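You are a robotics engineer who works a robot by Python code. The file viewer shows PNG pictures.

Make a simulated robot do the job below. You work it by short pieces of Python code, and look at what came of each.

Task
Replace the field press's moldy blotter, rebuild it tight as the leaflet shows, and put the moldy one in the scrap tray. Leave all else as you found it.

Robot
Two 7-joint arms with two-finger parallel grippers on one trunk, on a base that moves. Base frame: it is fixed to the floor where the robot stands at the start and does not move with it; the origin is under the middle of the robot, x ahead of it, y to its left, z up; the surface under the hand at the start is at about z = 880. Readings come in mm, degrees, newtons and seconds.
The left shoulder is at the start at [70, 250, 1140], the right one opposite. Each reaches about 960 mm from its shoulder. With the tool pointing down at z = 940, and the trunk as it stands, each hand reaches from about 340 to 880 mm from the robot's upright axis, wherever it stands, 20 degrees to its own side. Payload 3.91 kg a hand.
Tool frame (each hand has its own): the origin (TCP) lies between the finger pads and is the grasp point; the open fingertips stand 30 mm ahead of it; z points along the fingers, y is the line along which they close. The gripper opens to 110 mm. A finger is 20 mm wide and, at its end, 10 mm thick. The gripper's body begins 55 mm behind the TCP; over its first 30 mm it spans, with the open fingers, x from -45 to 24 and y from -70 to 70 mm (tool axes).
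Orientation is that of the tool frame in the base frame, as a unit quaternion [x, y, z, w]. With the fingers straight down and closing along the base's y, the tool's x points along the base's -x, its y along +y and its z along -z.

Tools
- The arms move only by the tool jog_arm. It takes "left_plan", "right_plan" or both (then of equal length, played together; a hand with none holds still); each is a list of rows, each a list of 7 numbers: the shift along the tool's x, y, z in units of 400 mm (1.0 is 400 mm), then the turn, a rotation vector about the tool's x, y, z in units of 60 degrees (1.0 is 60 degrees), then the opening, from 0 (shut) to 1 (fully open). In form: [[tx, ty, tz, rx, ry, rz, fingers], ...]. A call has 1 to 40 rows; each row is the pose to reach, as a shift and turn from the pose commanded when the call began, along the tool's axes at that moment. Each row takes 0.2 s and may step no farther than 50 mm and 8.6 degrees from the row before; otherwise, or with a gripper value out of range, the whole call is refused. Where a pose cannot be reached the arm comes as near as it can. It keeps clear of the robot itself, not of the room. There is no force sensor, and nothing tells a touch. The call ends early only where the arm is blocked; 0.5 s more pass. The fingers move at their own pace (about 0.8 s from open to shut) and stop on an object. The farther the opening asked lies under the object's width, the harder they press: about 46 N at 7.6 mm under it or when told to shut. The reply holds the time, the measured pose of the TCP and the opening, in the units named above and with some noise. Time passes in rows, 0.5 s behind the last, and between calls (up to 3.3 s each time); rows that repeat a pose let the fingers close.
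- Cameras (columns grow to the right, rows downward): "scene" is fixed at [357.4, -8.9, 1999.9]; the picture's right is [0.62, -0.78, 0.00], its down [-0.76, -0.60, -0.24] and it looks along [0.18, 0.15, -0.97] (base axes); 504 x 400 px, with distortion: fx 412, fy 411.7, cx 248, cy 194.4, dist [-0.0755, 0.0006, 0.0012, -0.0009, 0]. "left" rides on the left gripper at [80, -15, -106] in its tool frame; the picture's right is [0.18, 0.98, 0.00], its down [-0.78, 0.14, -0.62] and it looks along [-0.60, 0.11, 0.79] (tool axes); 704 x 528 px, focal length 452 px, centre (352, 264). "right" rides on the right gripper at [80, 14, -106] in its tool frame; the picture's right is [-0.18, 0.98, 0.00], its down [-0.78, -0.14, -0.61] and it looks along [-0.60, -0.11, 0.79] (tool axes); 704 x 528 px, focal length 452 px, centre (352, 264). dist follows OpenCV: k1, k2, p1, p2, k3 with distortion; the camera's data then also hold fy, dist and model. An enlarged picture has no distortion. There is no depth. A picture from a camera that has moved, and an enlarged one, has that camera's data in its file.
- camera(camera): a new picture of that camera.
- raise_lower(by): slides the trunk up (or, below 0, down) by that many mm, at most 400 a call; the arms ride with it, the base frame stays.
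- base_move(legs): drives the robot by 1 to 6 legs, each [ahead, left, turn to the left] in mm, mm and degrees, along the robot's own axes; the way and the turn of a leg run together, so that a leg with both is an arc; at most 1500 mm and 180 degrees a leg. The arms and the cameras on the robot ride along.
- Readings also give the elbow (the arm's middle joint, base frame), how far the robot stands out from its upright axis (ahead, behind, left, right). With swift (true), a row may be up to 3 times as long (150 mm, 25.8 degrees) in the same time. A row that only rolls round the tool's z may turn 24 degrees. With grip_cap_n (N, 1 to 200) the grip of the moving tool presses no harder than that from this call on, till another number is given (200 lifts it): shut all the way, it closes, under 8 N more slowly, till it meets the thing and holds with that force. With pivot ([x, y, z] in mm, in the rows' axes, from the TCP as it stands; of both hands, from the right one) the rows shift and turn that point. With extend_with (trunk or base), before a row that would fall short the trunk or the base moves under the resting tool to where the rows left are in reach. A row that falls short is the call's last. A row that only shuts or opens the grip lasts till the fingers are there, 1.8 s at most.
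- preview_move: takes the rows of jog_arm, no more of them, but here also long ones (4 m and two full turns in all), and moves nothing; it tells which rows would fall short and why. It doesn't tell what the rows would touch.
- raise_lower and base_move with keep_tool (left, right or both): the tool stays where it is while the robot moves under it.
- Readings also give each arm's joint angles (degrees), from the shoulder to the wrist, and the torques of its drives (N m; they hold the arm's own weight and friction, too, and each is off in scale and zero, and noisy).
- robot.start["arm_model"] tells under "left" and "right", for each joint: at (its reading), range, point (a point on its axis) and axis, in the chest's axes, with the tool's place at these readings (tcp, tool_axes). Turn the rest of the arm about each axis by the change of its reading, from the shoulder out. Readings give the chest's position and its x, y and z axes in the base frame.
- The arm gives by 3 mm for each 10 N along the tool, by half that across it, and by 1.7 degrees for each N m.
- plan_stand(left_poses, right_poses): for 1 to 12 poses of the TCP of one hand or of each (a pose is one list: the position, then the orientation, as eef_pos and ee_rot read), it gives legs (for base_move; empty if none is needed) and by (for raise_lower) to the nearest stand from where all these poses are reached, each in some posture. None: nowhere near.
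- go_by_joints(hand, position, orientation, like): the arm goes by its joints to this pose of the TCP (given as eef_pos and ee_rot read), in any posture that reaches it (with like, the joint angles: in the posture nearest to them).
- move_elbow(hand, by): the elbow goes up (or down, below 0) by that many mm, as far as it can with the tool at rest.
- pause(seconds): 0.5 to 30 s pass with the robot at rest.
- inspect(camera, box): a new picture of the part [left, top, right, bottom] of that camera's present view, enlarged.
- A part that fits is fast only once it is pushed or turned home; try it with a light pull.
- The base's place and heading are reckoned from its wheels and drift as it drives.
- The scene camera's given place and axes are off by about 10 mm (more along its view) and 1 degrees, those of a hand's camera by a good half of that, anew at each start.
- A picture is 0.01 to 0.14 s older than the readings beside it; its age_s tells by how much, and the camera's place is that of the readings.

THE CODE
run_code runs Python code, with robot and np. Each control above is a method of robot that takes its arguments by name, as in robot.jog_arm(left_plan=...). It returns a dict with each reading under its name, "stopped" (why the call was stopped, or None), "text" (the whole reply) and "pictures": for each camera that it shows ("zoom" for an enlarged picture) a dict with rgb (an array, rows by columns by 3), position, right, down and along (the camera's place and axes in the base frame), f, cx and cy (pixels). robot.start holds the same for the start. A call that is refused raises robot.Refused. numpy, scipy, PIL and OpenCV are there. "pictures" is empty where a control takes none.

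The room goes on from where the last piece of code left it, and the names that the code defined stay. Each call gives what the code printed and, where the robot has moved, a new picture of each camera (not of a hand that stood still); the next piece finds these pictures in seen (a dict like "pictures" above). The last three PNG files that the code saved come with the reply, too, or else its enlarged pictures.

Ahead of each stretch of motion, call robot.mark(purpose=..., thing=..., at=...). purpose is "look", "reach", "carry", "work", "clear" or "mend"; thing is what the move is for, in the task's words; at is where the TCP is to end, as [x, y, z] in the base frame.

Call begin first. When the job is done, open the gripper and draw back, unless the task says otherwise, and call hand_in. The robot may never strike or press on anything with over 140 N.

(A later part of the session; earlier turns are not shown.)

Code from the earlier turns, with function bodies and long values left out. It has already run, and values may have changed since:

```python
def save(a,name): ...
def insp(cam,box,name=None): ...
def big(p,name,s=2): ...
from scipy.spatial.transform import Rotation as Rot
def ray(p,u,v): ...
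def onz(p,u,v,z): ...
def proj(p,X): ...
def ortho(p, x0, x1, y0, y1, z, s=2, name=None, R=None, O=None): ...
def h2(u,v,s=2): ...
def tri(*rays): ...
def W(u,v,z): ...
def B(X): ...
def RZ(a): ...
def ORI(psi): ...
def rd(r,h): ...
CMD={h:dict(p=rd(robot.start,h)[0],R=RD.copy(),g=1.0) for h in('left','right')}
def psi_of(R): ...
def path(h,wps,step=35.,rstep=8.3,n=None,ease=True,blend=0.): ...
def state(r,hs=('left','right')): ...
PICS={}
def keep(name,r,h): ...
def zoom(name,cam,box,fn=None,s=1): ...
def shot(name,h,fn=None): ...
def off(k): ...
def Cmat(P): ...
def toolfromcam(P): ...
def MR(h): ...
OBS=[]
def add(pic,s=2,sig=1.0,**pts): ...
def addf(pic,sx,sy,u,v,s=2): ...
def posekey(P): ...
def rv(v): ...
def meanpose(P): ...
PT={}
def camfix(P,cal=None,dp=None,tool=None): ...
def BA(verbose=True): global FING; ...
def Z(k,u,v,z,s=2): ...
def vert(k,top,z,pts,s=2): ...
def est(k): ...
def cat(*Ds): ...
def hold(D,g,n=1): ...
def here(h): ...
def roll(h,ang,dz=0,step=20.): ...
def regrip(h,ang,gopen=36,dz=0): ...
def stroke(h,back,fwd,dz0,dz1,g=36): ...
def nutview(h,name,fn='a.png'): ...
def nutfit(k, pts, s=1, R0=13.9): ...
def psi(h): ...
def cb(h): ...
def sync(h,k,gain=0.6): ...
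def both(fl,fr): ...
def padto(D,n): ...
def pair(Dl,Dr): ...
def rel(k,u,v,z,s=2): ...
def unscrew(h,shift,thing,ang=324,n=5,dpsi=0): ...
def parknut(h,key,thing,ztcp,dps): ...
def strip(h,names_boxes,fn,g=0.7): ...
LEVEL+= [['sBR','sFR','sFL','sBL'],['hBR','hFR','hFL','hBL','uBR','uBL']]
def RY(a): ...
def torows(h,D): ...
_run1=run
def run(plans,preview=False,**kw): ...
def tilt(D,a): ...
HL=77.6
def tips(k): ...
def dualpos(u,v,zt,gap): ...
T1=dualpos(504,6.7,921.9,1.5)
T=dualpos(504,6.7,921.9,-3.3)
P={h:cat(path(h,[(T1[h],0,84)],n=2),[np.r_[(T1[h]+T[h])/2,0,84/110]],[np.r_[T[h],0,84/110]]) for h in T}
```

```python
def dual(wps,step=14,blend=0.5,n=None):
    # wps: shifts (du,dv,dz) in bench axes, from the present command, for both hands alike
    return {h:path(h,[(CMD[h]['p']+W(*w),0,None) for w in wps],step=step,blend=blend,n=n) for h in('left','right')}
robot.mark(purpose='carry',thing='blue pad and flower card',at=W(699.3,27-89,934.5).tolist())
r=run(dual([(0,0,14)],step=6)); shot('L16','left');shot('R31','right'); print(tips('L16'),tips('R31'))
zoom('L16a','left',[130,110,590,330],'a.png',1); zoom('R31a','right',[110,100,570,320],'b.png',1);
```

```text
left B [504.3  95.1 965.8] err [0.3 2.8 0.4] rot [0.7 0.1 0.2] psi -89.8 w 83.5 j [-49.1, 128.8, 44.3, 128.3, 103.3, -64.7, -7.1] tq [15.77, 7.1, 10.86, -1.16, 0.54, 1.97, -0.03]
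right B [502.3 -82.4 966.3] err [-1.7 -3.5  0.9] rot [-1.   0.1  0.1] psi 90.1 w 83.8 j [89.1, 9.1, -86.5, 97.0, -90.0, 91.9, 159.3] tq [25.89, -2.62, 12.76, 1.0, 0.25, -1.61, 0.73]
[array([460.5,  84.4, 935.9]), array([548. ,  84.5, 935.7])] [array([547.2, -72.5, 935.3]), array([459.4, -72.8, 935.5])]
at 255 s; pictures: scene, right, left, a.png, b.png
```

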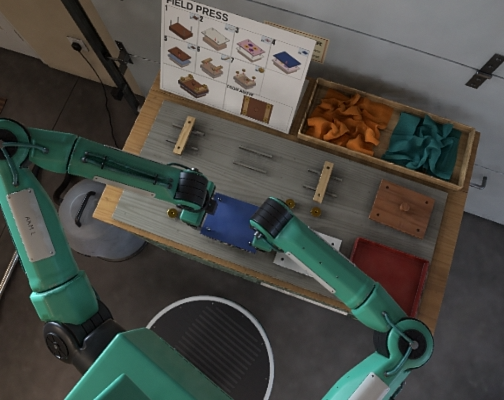

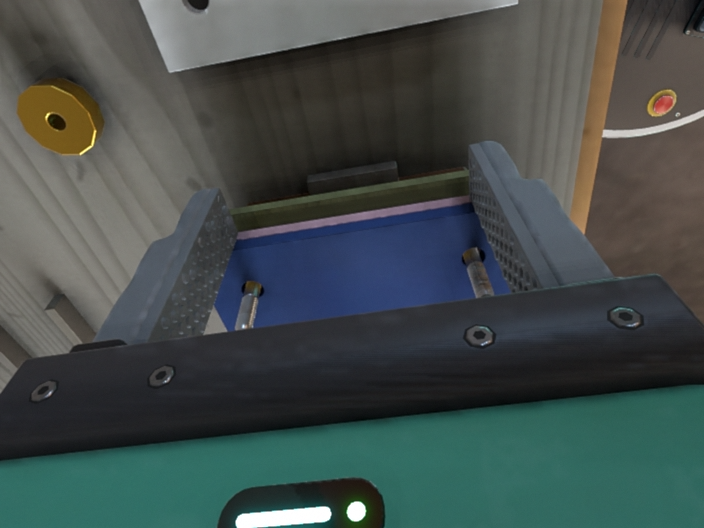

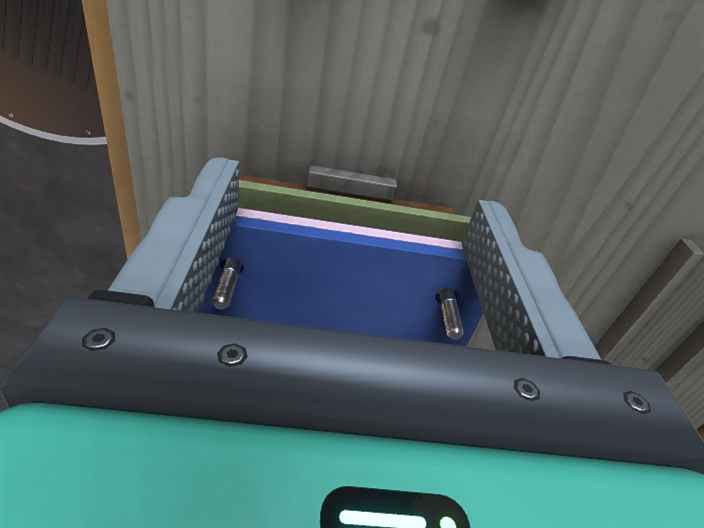

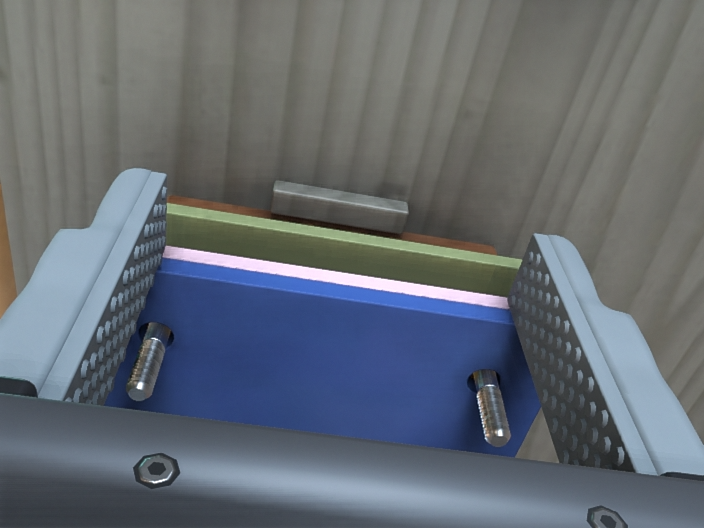

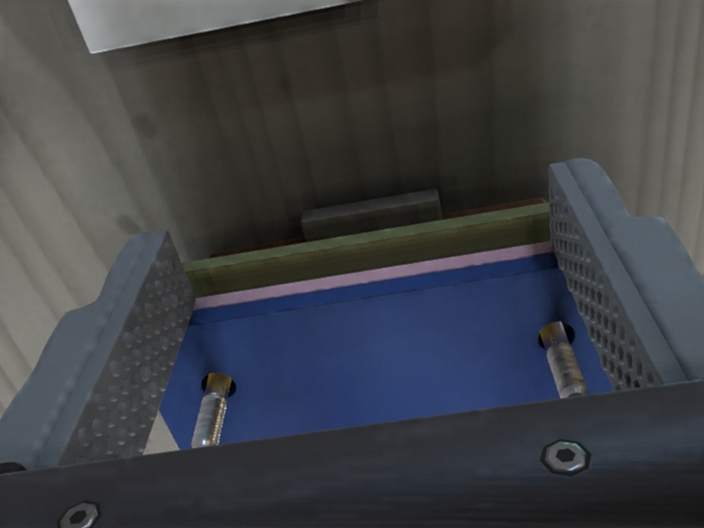

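```python
r=run(dual([(0,0,46)],step=8)); shot('L17','left');shot('R32','right'); print(tips('L17'),tips('R32'))
Dd=dual([(195.3,20.3,0),(195.3,20.3,-66)],step=15,blend=1.0)
run(Dd,preview=True)
```

```text
left B [ 505.    94.3 1011.6] err [1.  2.  0.2] rot [0.6 0.1 0.2] psi -89.8 w 83.5 j [-43.9, 128.1, 46.5, 127.4, 109.5, -69.3, -9.6] tq [15.01, 8.74, 10.52, -1.64, 0.78, 2.03, 0.01]
right B [ 505.9  -82.7 1011.6] err [ 1.9 -3.8  0.2] rot [-0.3  0.1  0.1] psi 90.0 w 84.2 j [92.4, 9.0, -83.4, 96.3, -86.3, 94.7, 159.1] tq [25.53, -2.14, 12.78, 0.53, 0.09, -1.83, 0.83]
[array([461.4,  83.4, 982.5]), array([548.9,  83.7, 982.4])] [array([549.1, -72.3, 981.2]), array([460.9, -72.6, 981.4])]
every row is in reach
at 257 s; pictures: scene, right, left
```

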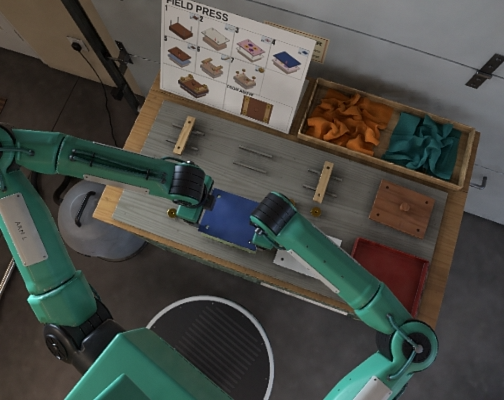

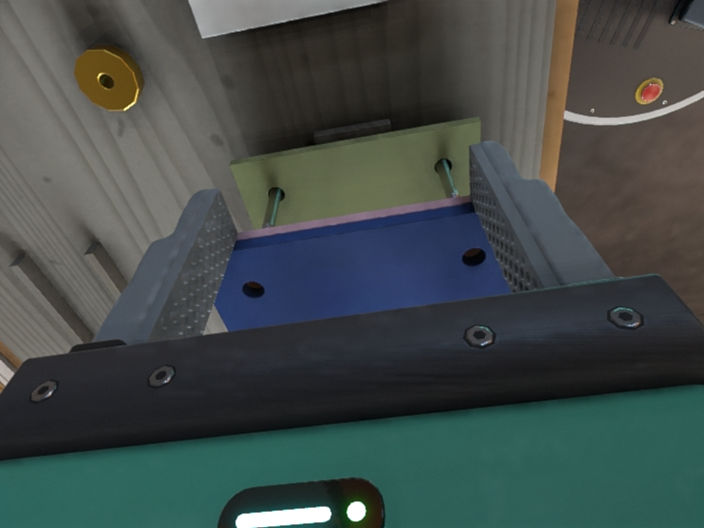

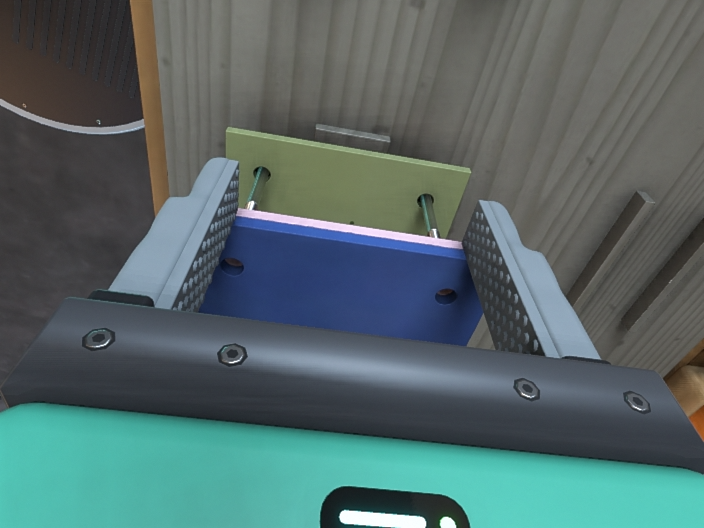

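```python
P=dual([(130,13.5,0),(195.3,20.3,-40),(195.3,20.3,-72)],step=15,blend=1.0)
for h in P: P[h]=cat(P[h],[np.r_[CMD[h]['p']+W(195.3,20.3,-75),0,84/110]],[np.r_[CMD[h]['p']+W(195.3,20.3,-77),0,84/110]])
r=run(P); shot('L18','left');shot('R33','right'); print(tips('L18'),tips('R33'))
```

```text
left B [699.  112.7 943.9] err [-0.3  0.1  9.5] rot [-0.3 -0.  -0.1] psi -90.1 w 83.7 j [-61.8, 134.3, 47.1, 93.1, 111.2, -66.1, -36.2] tq [10.97, 5.95, 4.17, 0.39, 0.36, 0.53, 0.16]
right B [700.2 -60.1 943.7] err [ 0.9 -1.5  9.3] rot [ 0.2  0.1 -0.4] psi 89.6 w 83.3 j [88.5, -13.8, -87.6, 40.9, -90.7, 89.0, 126.5] tq [18.02, -0.76, 3.66, 2.02, 0.06, 1.04, 0.46]
[array([655. , 102.1, 914.5]), array([742.7, 101.6, 914.4])] [array([743.9, -49.4, 913.9]), array([656.6, -48.9, 914.1])]
at 261 s; pictures: scene, right, left
```

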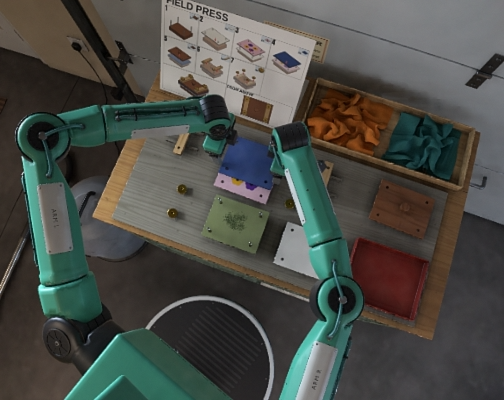

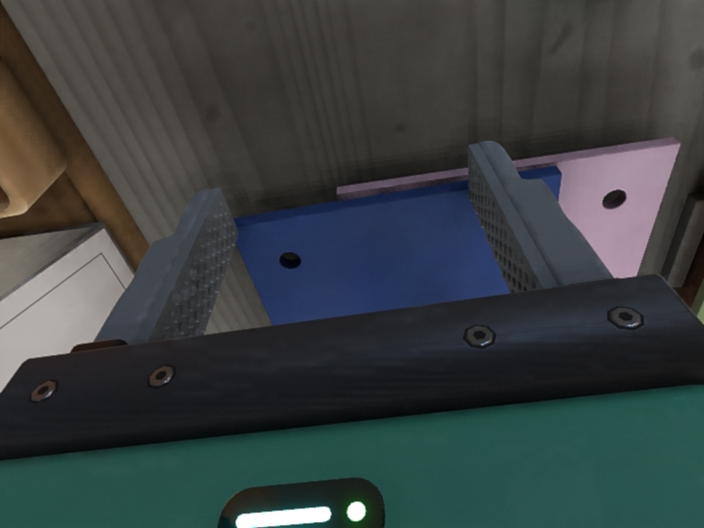

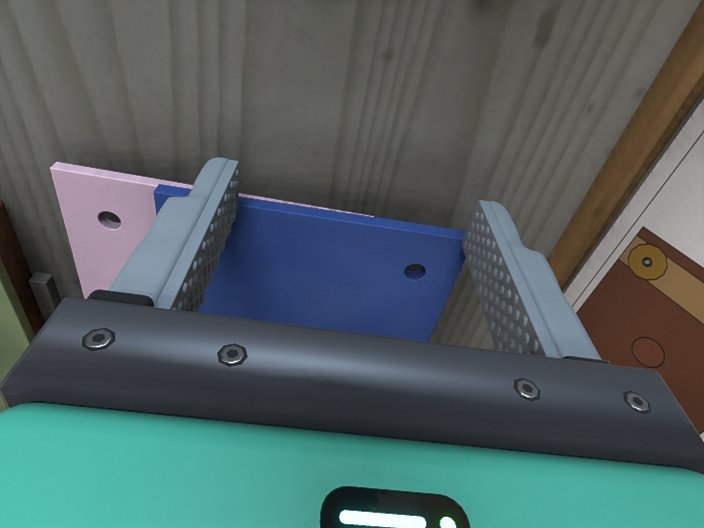

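```python
print(r['text'])
zoom('S5','scene',[195,125,305,215],'a.png',2)
zoom('L18a','left',[30,120,560,400],'b.png',2); zoom('R33a','right',[180,100,704,380],'c.png',2);
```

```text
time_s: 260.7
left_eef_pos: [627.1, 328.7, 943.9]
left_ee_rot: [0.585, 0.811, -0.014, 0.02]
left_gripper_width: 83.7
left_joint angles: [-61.8, 134.3, 47.1, 93.1, 111.2, -66.1, -36.2]
left_joint torques: [10.97, 5.95, 4.17, 0.39, 0.36, 0.53, 0.16]
left_elbow: [333.2, 527.4, 1265.6]
right_eef_pos: [683.1, 165.2, 943.7]
right_ee_rot: [0.809, -0.587, -0.02, -0.013]
right_gripper_width: 83.3
right_joint angles: [88.5, -13.8, -87.6, 40.9, -90.7, 89.0, 126.5]
right_joint torques: [18.02, -0.76, 3.66, 2.02, 0.06, 1.04, 0.46]
right_elbow: [456.0, -134.5, 1131.1]
left joints allow a turn about the tool's z of: [130.0, -210.0]
right joints allow a turn about the tool's z of: [40.0, -290.0]
trunk travel left (down, up): [-575.0, 365.0]
robot x, y, heading: [-3.6, 4.1, -0.1]
stands out: [746.0, 290.0, 615.0, 321.0]
chest position: [2.3, 1.6, 1140.3]
chest axes: [[1.0, 0.0001, -0.0019], [-0.0001, 1.0, -0.0012], [0.0019, 0.0012, 1.0]]
at 261 s; pictures: a.png, b.png, c.png
```

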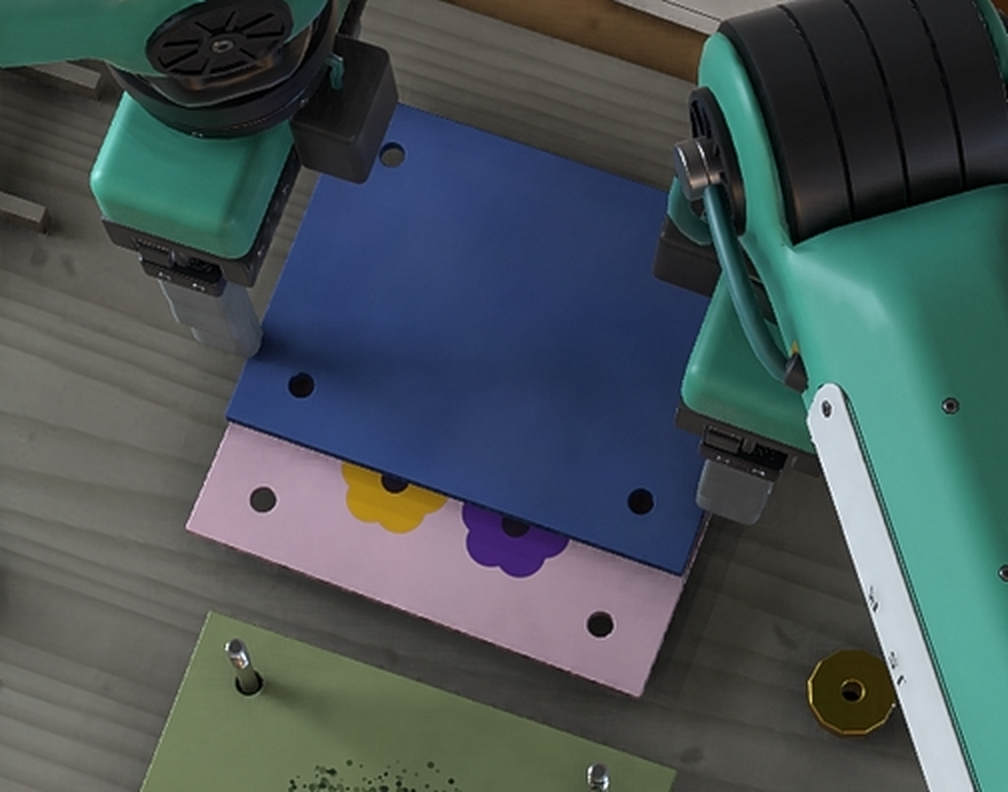

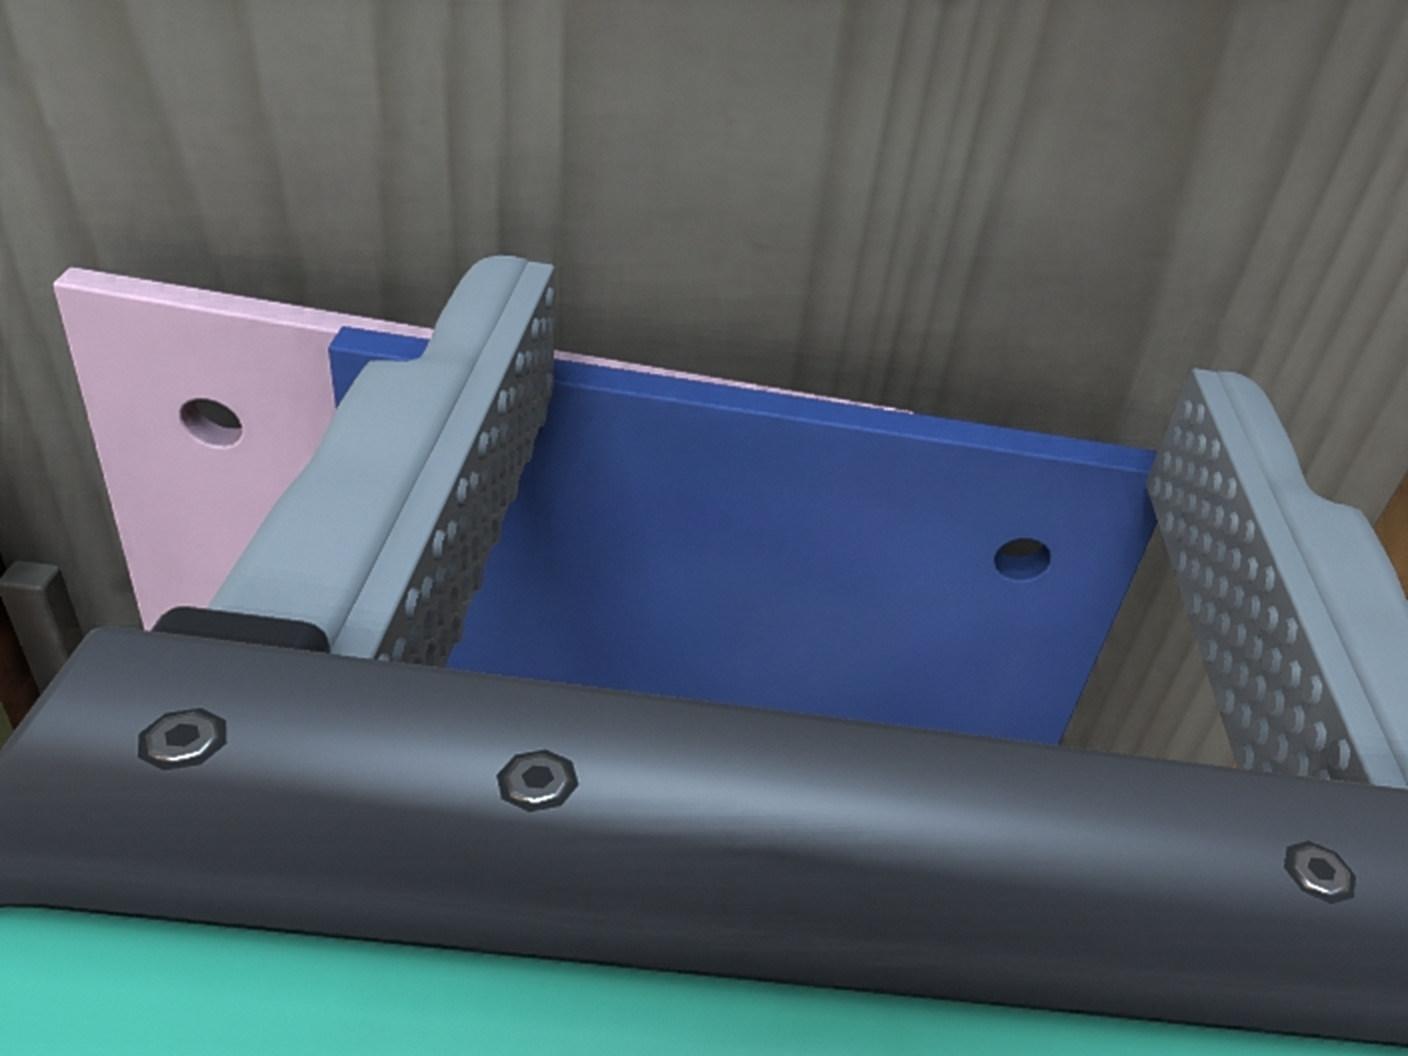

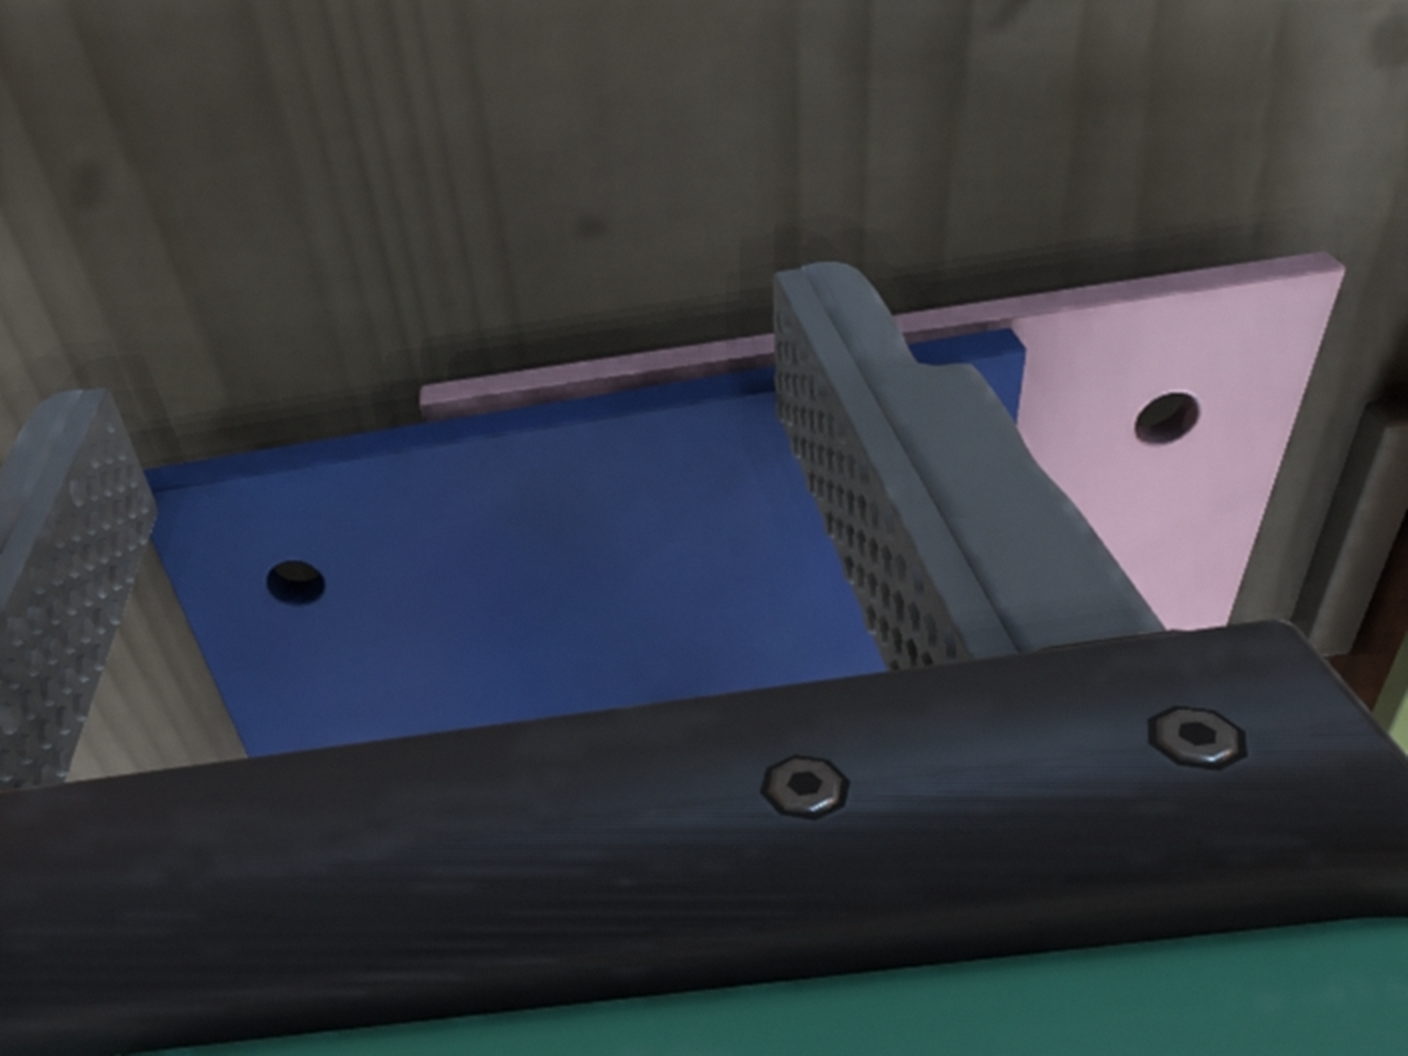

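```python
print('pink L',Z('L18a',211,423,907.5),Z('L18a',55,286,907.5),'R',Z('R33a',1168,418,907.5),Z('R33a',1343,270,907.5),Z('R33a',420,405,907.5))
print('blue L',Z('L18a',1022,559,913.5),Z('L18a',330,348,913.5),'R',Z('R33a',296,582,913.5),Z('R33a',1025,347,913.5))
print('scene pink',[Z('S5',*q,907.5) for q in[(263,499),(600,624)]],'blue',[Z('S5',*q,913.5) for q in[(301,385),(640,501),(393,154)]])
for z in (880,890): print('leaflet foot',Z('R33',104,225,z,1),Z('R33',133,278,z,1),Z('L18',704,100,z,1),Z('L18',562,295,z,1),'mat edge',Z('L18',548,262,891,1),Z('L18',700,8,891,1))
```

```text
pink L [605.   83.2 907.5] [587.9 103.1 907.5] R [602.9 -33.2 907.5] [584.9 -52.2 907.5] [704.4 -55.4 907.5]
blue L [727.8  83.8 913.5] [626.3 103.9 913.5] R [727.6 -33.1 913.5] [626.3 -52.5 913.5]
scene pink [array([606.4,  83. , 907.5]), array([603.3, -33. , 907.5])] blue [array([644.8,  83.8, 913.5]), array([644.3, -32.1, 913.5]), array([729.2,  83. , 913.5])]
leaflet foot [815.5 -43.3 880. ] [818.6 -10.6 880. ] [824.  159.6 880. ] [819.5  53.5 880. ] mat edge [794.5  81.7 891. ] [794.5 188.1 891. ]
leaflet foot [807.8 -49.  890. ] [810.7 -18.2 890. ] [815.8 162.  890. ] [811.6  62.  890. ] mat edge [794.5  81.7 891. ] [794.5 188.1 891. ]
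at 261 s; pictures: none, as the robot has not moved
```

```python
robot.mark(purpose='mend',thing='blue pad and flower card',at=W(666,25-95,923).tolist())
T0=dualpos(699.3,27,914.6,-3.3);T1=dualpos(699.3,26,918,2);T2=dualpos(690,25.2,917,7)
P={h:path(h,[(T0[h],0,84),(T1[h],0,84),(T2[h],0,70)],step=4) for h in T0}
r=run(P); shot('L19','left');shot('R34','right'); print(tips('L19'),tips('R34'))
zoom('S6','scene',[195,125,305,215],'a.png',2);
```

```text
Traceback (most recent call last):
  File "code66", line 5, in <module>
    r=run(P); shot('L19','left');shot('R34','right'); print(tips('L19'),tips('R34'))
  File "code59", line 15, in run
    r=_run1(plans,preview=preview,quiet=True,**kw)
  File "code33", line 5, in run
    t=robot.preview_move(**args)['text']
      ~~~~~~~~~~~~~~~~~~^^^^^^^^
Refused: give rows for one hand, or as many for the one as for the other
at 261 s; pictures: none, as the robot has not moved
```

```python
def dpath(Ts,gs,n,**kw): return {h:path(h,[(T[h],0,g) for T,g in zip(Ts,gs)],n=n,**kw) for h in('left','right')}
r=run(dpath([T0,T1,T2],[84,84,70],8)); shot('L19','left');shot('R34','right'); print(tips('L19'),tips('R34'))
zoom('S6','scene',[195,125,305,215],'a.png',2);
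```

```text
left B [691.3 121.8 946.2] err [ 1.3  0.7 -0.3] rot [-0.3  0.1 -0.1] psi -90.1 w 69.8 j [-60.1, 132.6, 46.3, 95.6, 110.7, -66.4, -35.4] tq [20.43, 6.14, 9.66, -2.22, 0.14, 0.03, -0.03]
right B [690.6 -72.3 947.1] err [ 0.6 -1.6  0.6] rot [-0.   0.1 -0.4] psi 89.6 w 69.6 j [88.9, -9.9, -87.6, 47.9, -90.6, 89.5, 129.7] tq [30.17, 0.64, 8.69, 0.75, -0.17, 0.38, 0.52]
[array([654.3, 111.2, 917.1]), array([728.1, 110.9, 916.8])] [array([727.1, -61.1, 917.4]), array([653.5, -60.6, 917.5])]
at 263 s; pictures: scene, right, left, a.png
```

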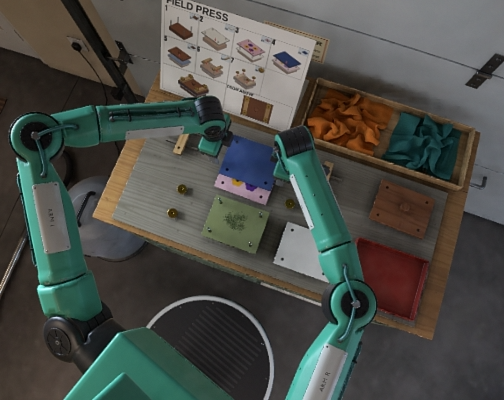

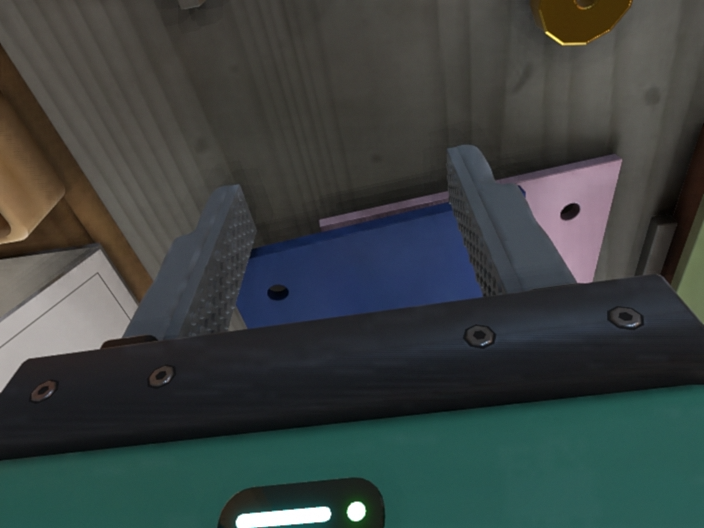

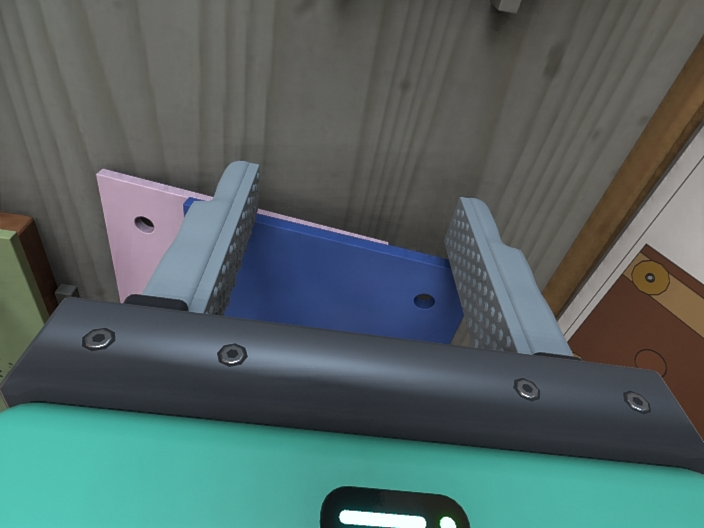

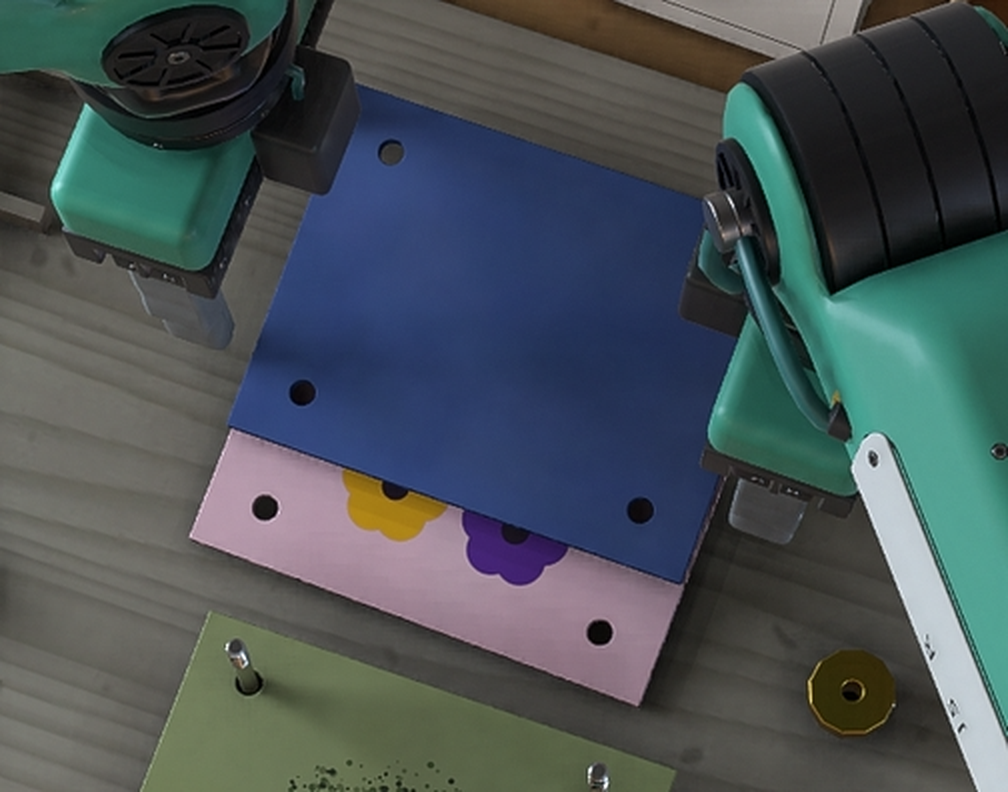

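```python
CMD['right']['p']+=W(0.4,-0.8,0.3); CMD['left']['p']+=W(0.6,0.3,0)
r=run(dpath([dualpos(665,25,900,6),dualpos(665,25,894,5),dualpos(665,25,894,-4)],[50,50,50],9,step=5)); shot('L20','left','a.png');shot('R35','right'); print(tips('L20'),tips('R35'))
r=run(dpath([dualpos(665,25,900,-4),dualpos(709,26.5,900.5,-4)],[50,50],10,step=5)); shot('L21','left');shot('R36','right'); print(tips('L21'),tips('R36'))
```

```text
left B [664.3 112.7 924.3] err [-0.7  2.8  0.8] rot [ 0.2  0.2 -0.4] psi -90.4 w 50.1 j [-59.9, 133.2, 43.5, 100.5, 108.7, -62.4, -31.1] tq [20.12, 7.93, 11.19, -1.35, 0.59, 1.65, 0.11]
right B [666.3 -63.3 925. ] err [ 1.3 -3.4  1.5] rot [-0.2 -0.  -0.4] psi 89.6 w 50.3 j [86.9, -7.3, -88.9, 55.7, -91.9, 87.7, 134.9] tq [28.09, -5.07, 10.38, 3.58, 0.97, -0.7, 0.56]
[array([637. , 102.3, 893.8]), array([691.1, 101.9, 893.6])] [array([693.5, -53. , 894.5]), array([639.2, -52.7, 894.5])]
left B [708.5 115.7 929.4] err [-0.5  4.3 -0.6] rot [ 0.4  0.2 -0.4] psi -90.4 w 50.1 j [-62.3, 135.6, 45.1, 91.6, 112.0, -64.4, -37.4] tq [22.57, 7.26, 12.2, -1.94, 0.84, 1.69, 0.14]
right B [710.2 -62.9 929.3] err [ 1.2 -4.5 -0.7] rot [-0.2  0.1 -0.4] psi 89.6 w 50.5 j [87.8, -15.3, -88.4, 37.4, -91.2, 88.2, 124.6] tq [29.52, -5.62, 9.03, 4.21, 1.19, -0.6, 0.57]
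[array([681.5, 104.6, 899.7]), array([735.6, 104.1, 899.5])] [array([737.4, -52.1, 899.7]), array([682.9, -51.7, 899.8])]
at 268 s; pictures: scene, right, left, a.png
```

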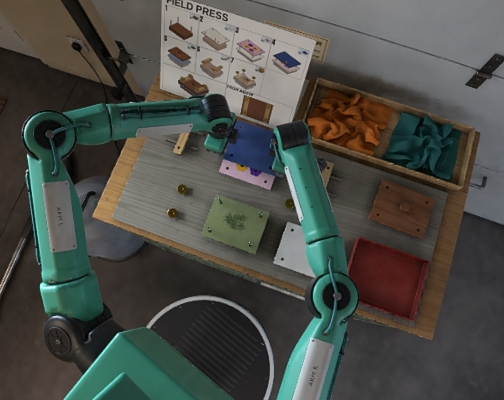

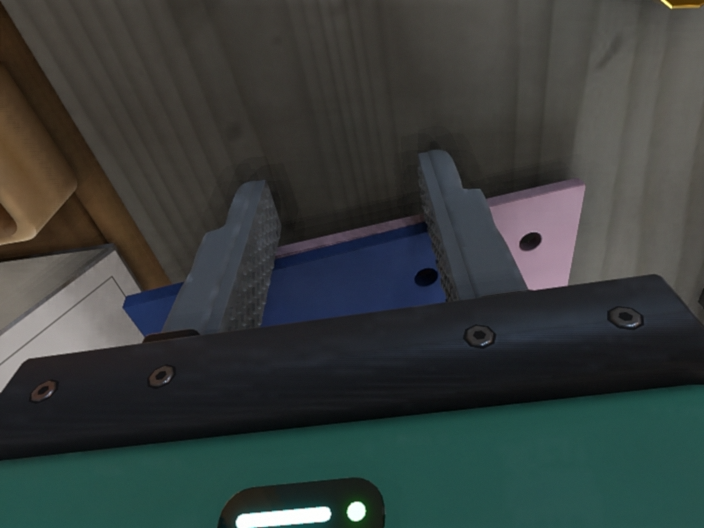

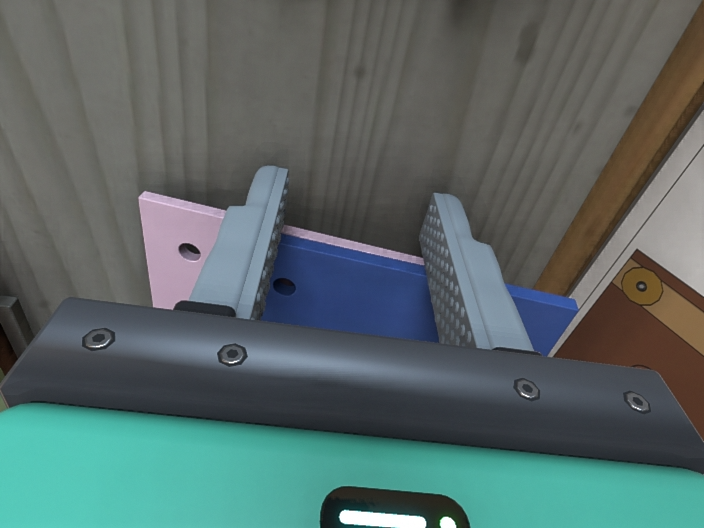

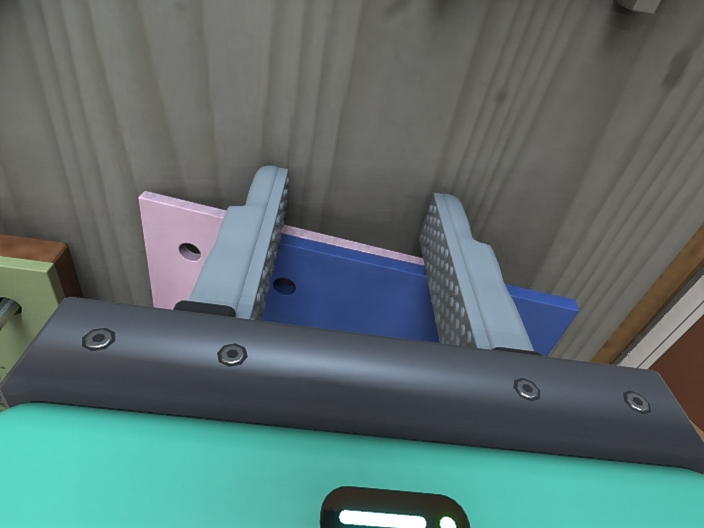

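```python
r=run(dpath([dualpos(709,26.5,899.5,0),dualpos(709,26.5,899.5,4.5),dualpos(720,26.5,910.5,4.5)],[50,50,50],9,step=3)); shot('L22','left');shot('R37','right'); print(tips('L22'),tips('R37'))
zoom('S7','scene',[205,110,305,195],'a.png',2);
zoom('L22a','left',[90,130,630,400],'b.png',2); zoom('R37a','right',[90,110,630,380],'c.png',2);
```

```text
left B [720.2 121.2 940.6] err [0.2 1.3 0.6] rot [-0.3  0.1 -0.1] psi -90.1 w 49.8 j [-61.9, 135.3, 45.6, 89.5, 113.1, -65.5, -39.5] tq [21.97, 4.8, 8.83, -2.62, 0.08, 0.11, -0.03]
right B [720.1 -66.6 939.3] err [ 0.1  0.3 -0.7] rot [ 0.1  0.1 -0.1] psi 89.9 w 50.2 j [88.6, -17.1, -87.9, 32.3, -90.6, 88.7, 121.0] tq [30.12, 1.77, 6.65, 1.37, -0.29, 0.21, 0.63]
[array([693. , 110.4, 910.4]), array([746.8, 110.1, 910.3])] [array([746.7, -56.4, 909.1]), array([692.5, -56.3, 909.2])]
at 270 s; pictures: scene, right, left, a.png, b.png, c.png
```

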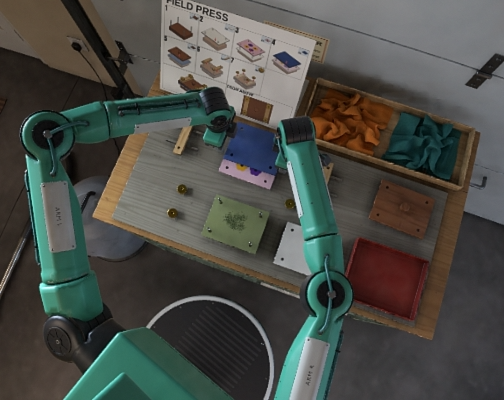

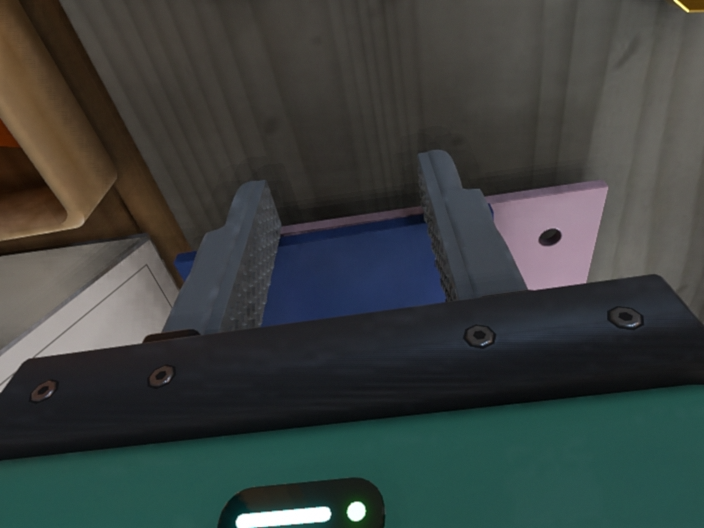

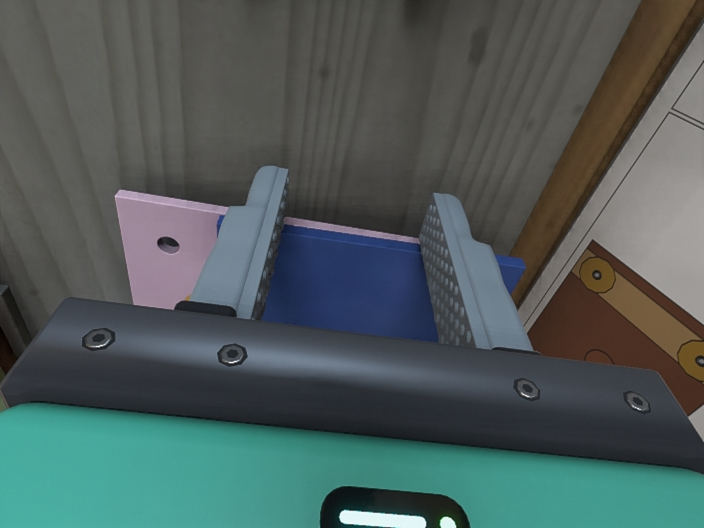

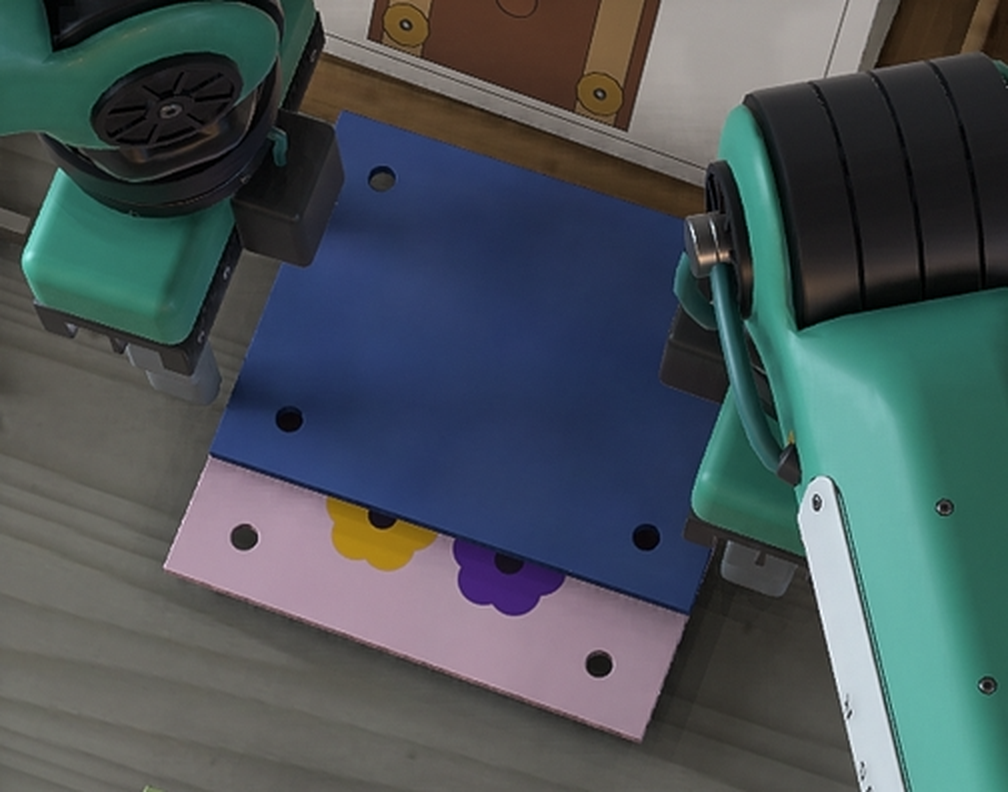

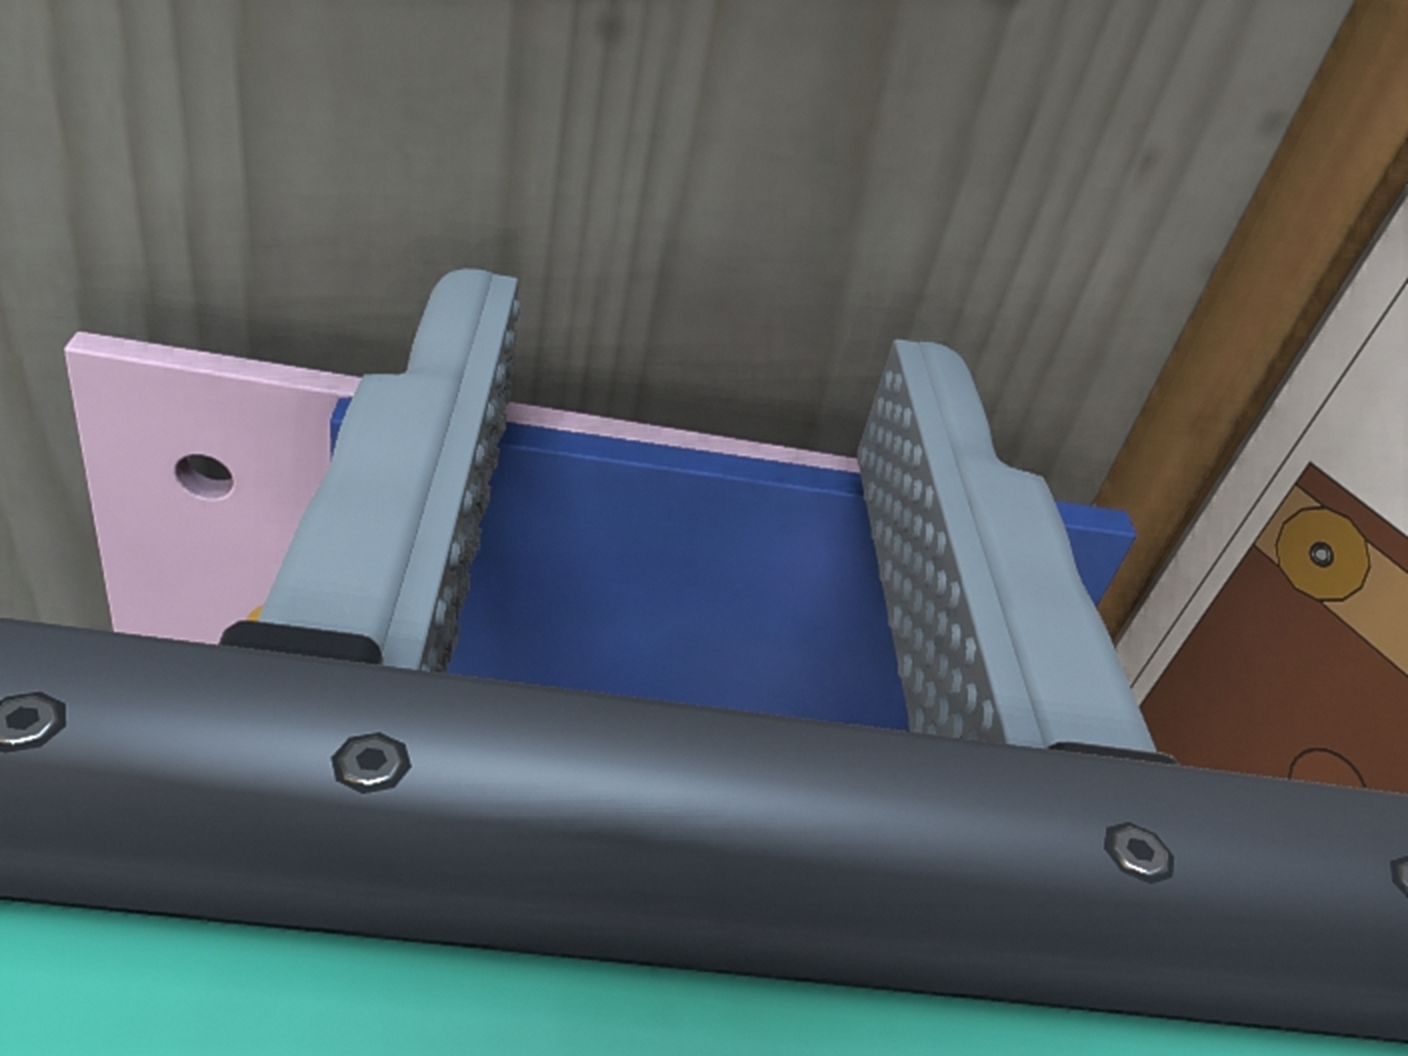

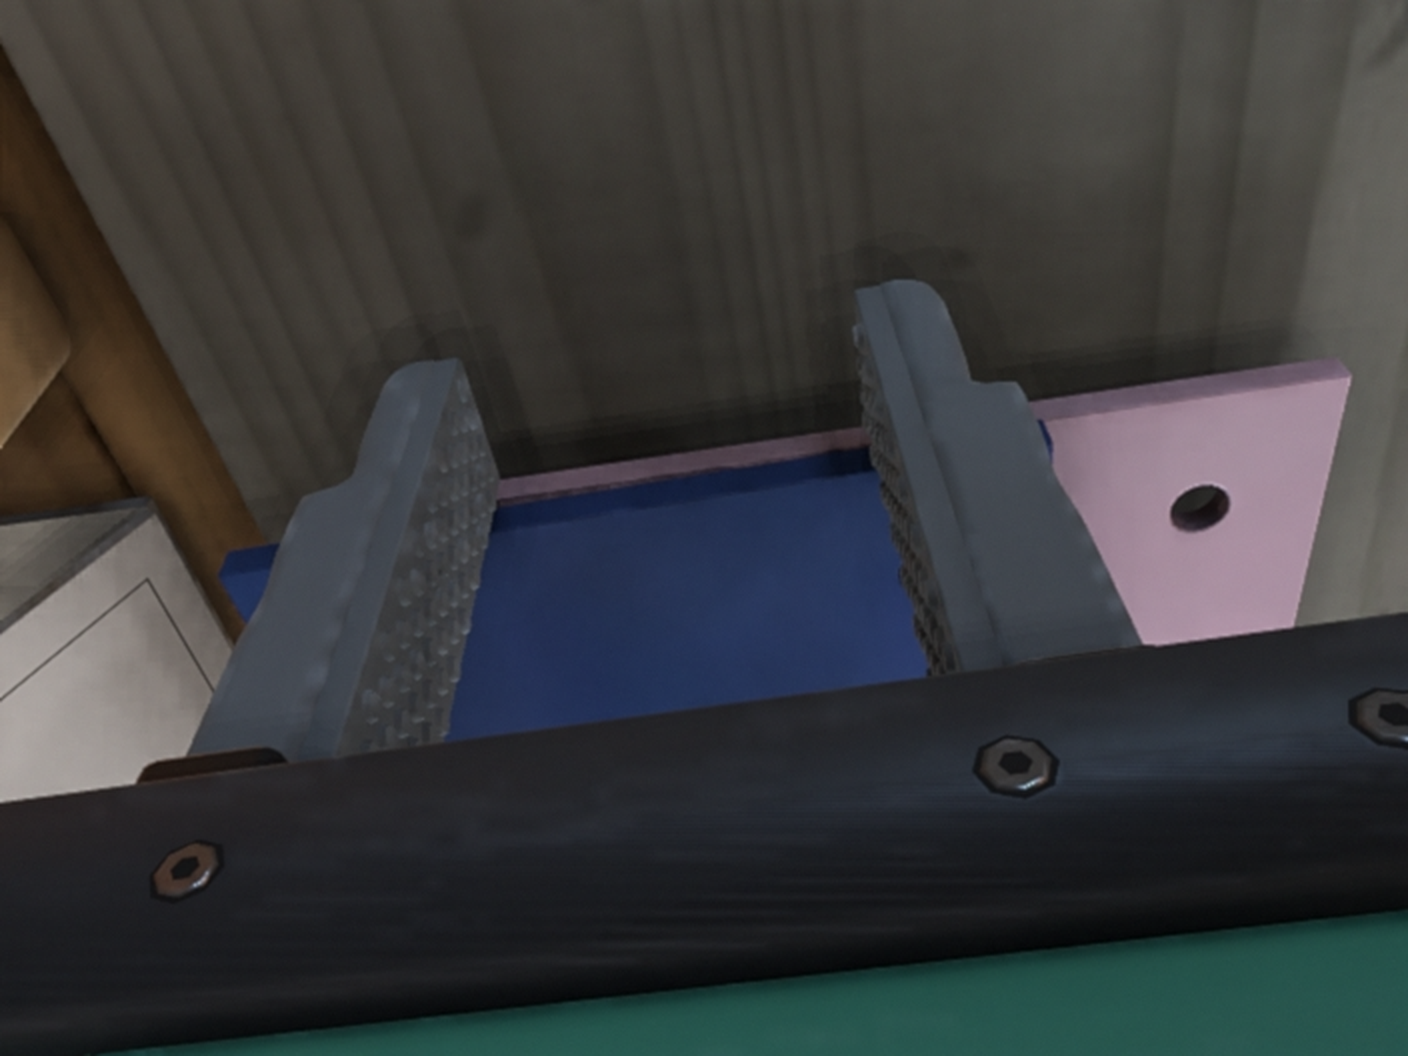

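```python
print('pink',Z('L22a',204,476,907.5),Z('R37a',1200,508,907.5),'corners',Z('L22a',66,350,907.5),Z('R37a',1350,378,907.5))
print('blue corners',Z('L22a',1135,534,913.5),Z('R37a',221,573,913.5))
print('scene pink',[Z('S7',*q,907.5) for q in[(244,537),(599,664)]],'blue',[Z('S7',*q,913.5) for q in[(289,419),(646,537),(382,179)]])
CMD['right']['p']+=W(0,0.1,-0.9); CMD['left']['p']+=W(0,0.7,0.1)
r=run(dpath([dualpos(720,26,910.6,2),dualpos(720,26,910.6,-4)],[72,72],5,step=3)); shot('L23','left');shot('R38','right'); print(tips('L23'),tips('R38'))
zoom('L23a','left',[130,130,590,330],'a.png',2); zoom('R38a','right',[110,110,570,320],'b.png',2);
```

```text
pink [649.4  86.6 907.5] [646.3 -31.  907.5] corners [632.3 106.3 907.5] [628.3 -49.9 907.5]
blue corners [789.5 105.9 913.5] [788.6 -51.5 913.5]
scene pink [array([649.6,  85.6, 907.5]), array([647.5, -30.6, 907.5])] blue [array([688.3,  84.7, 913.5]), array([688.6, -31.3, 913.5]), array([772.4,  84.7, 913.5])]
left B [720.1 114.5 941.7] err [0.1 3.6 1.6] rot [0.3 0.1 0. ] psi -89.9 w 71.5 j [-62.2, 136.4, 45.7, 89.1, 113.2, -65.7, -38.8] tq [23.36, 8.9, 12.47, -0.45, 1.44, 1.5, -0.05]
right B [721.3 -63.6 940. ] err [ 1.3 -4.7 -0.1] rot [-0.5  0.3 -0.1] psi 89.9 w 72.6 j [88.8, -18.2, -88.0, 30.7, -90.7, 89.1, 120.5] tq [29.71, -4.82, 7.96, 3.82, 1.22, -0.99, 0.72]
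[array([683.1, 103.2, 910.9]), array([758.6, 103. , 910.8])] [array([758.9, -53. , 910. ]), array([682.3, -52.9, 910.4])]
at 271 s; pictures: scene, right, left, a.png, b.png
```

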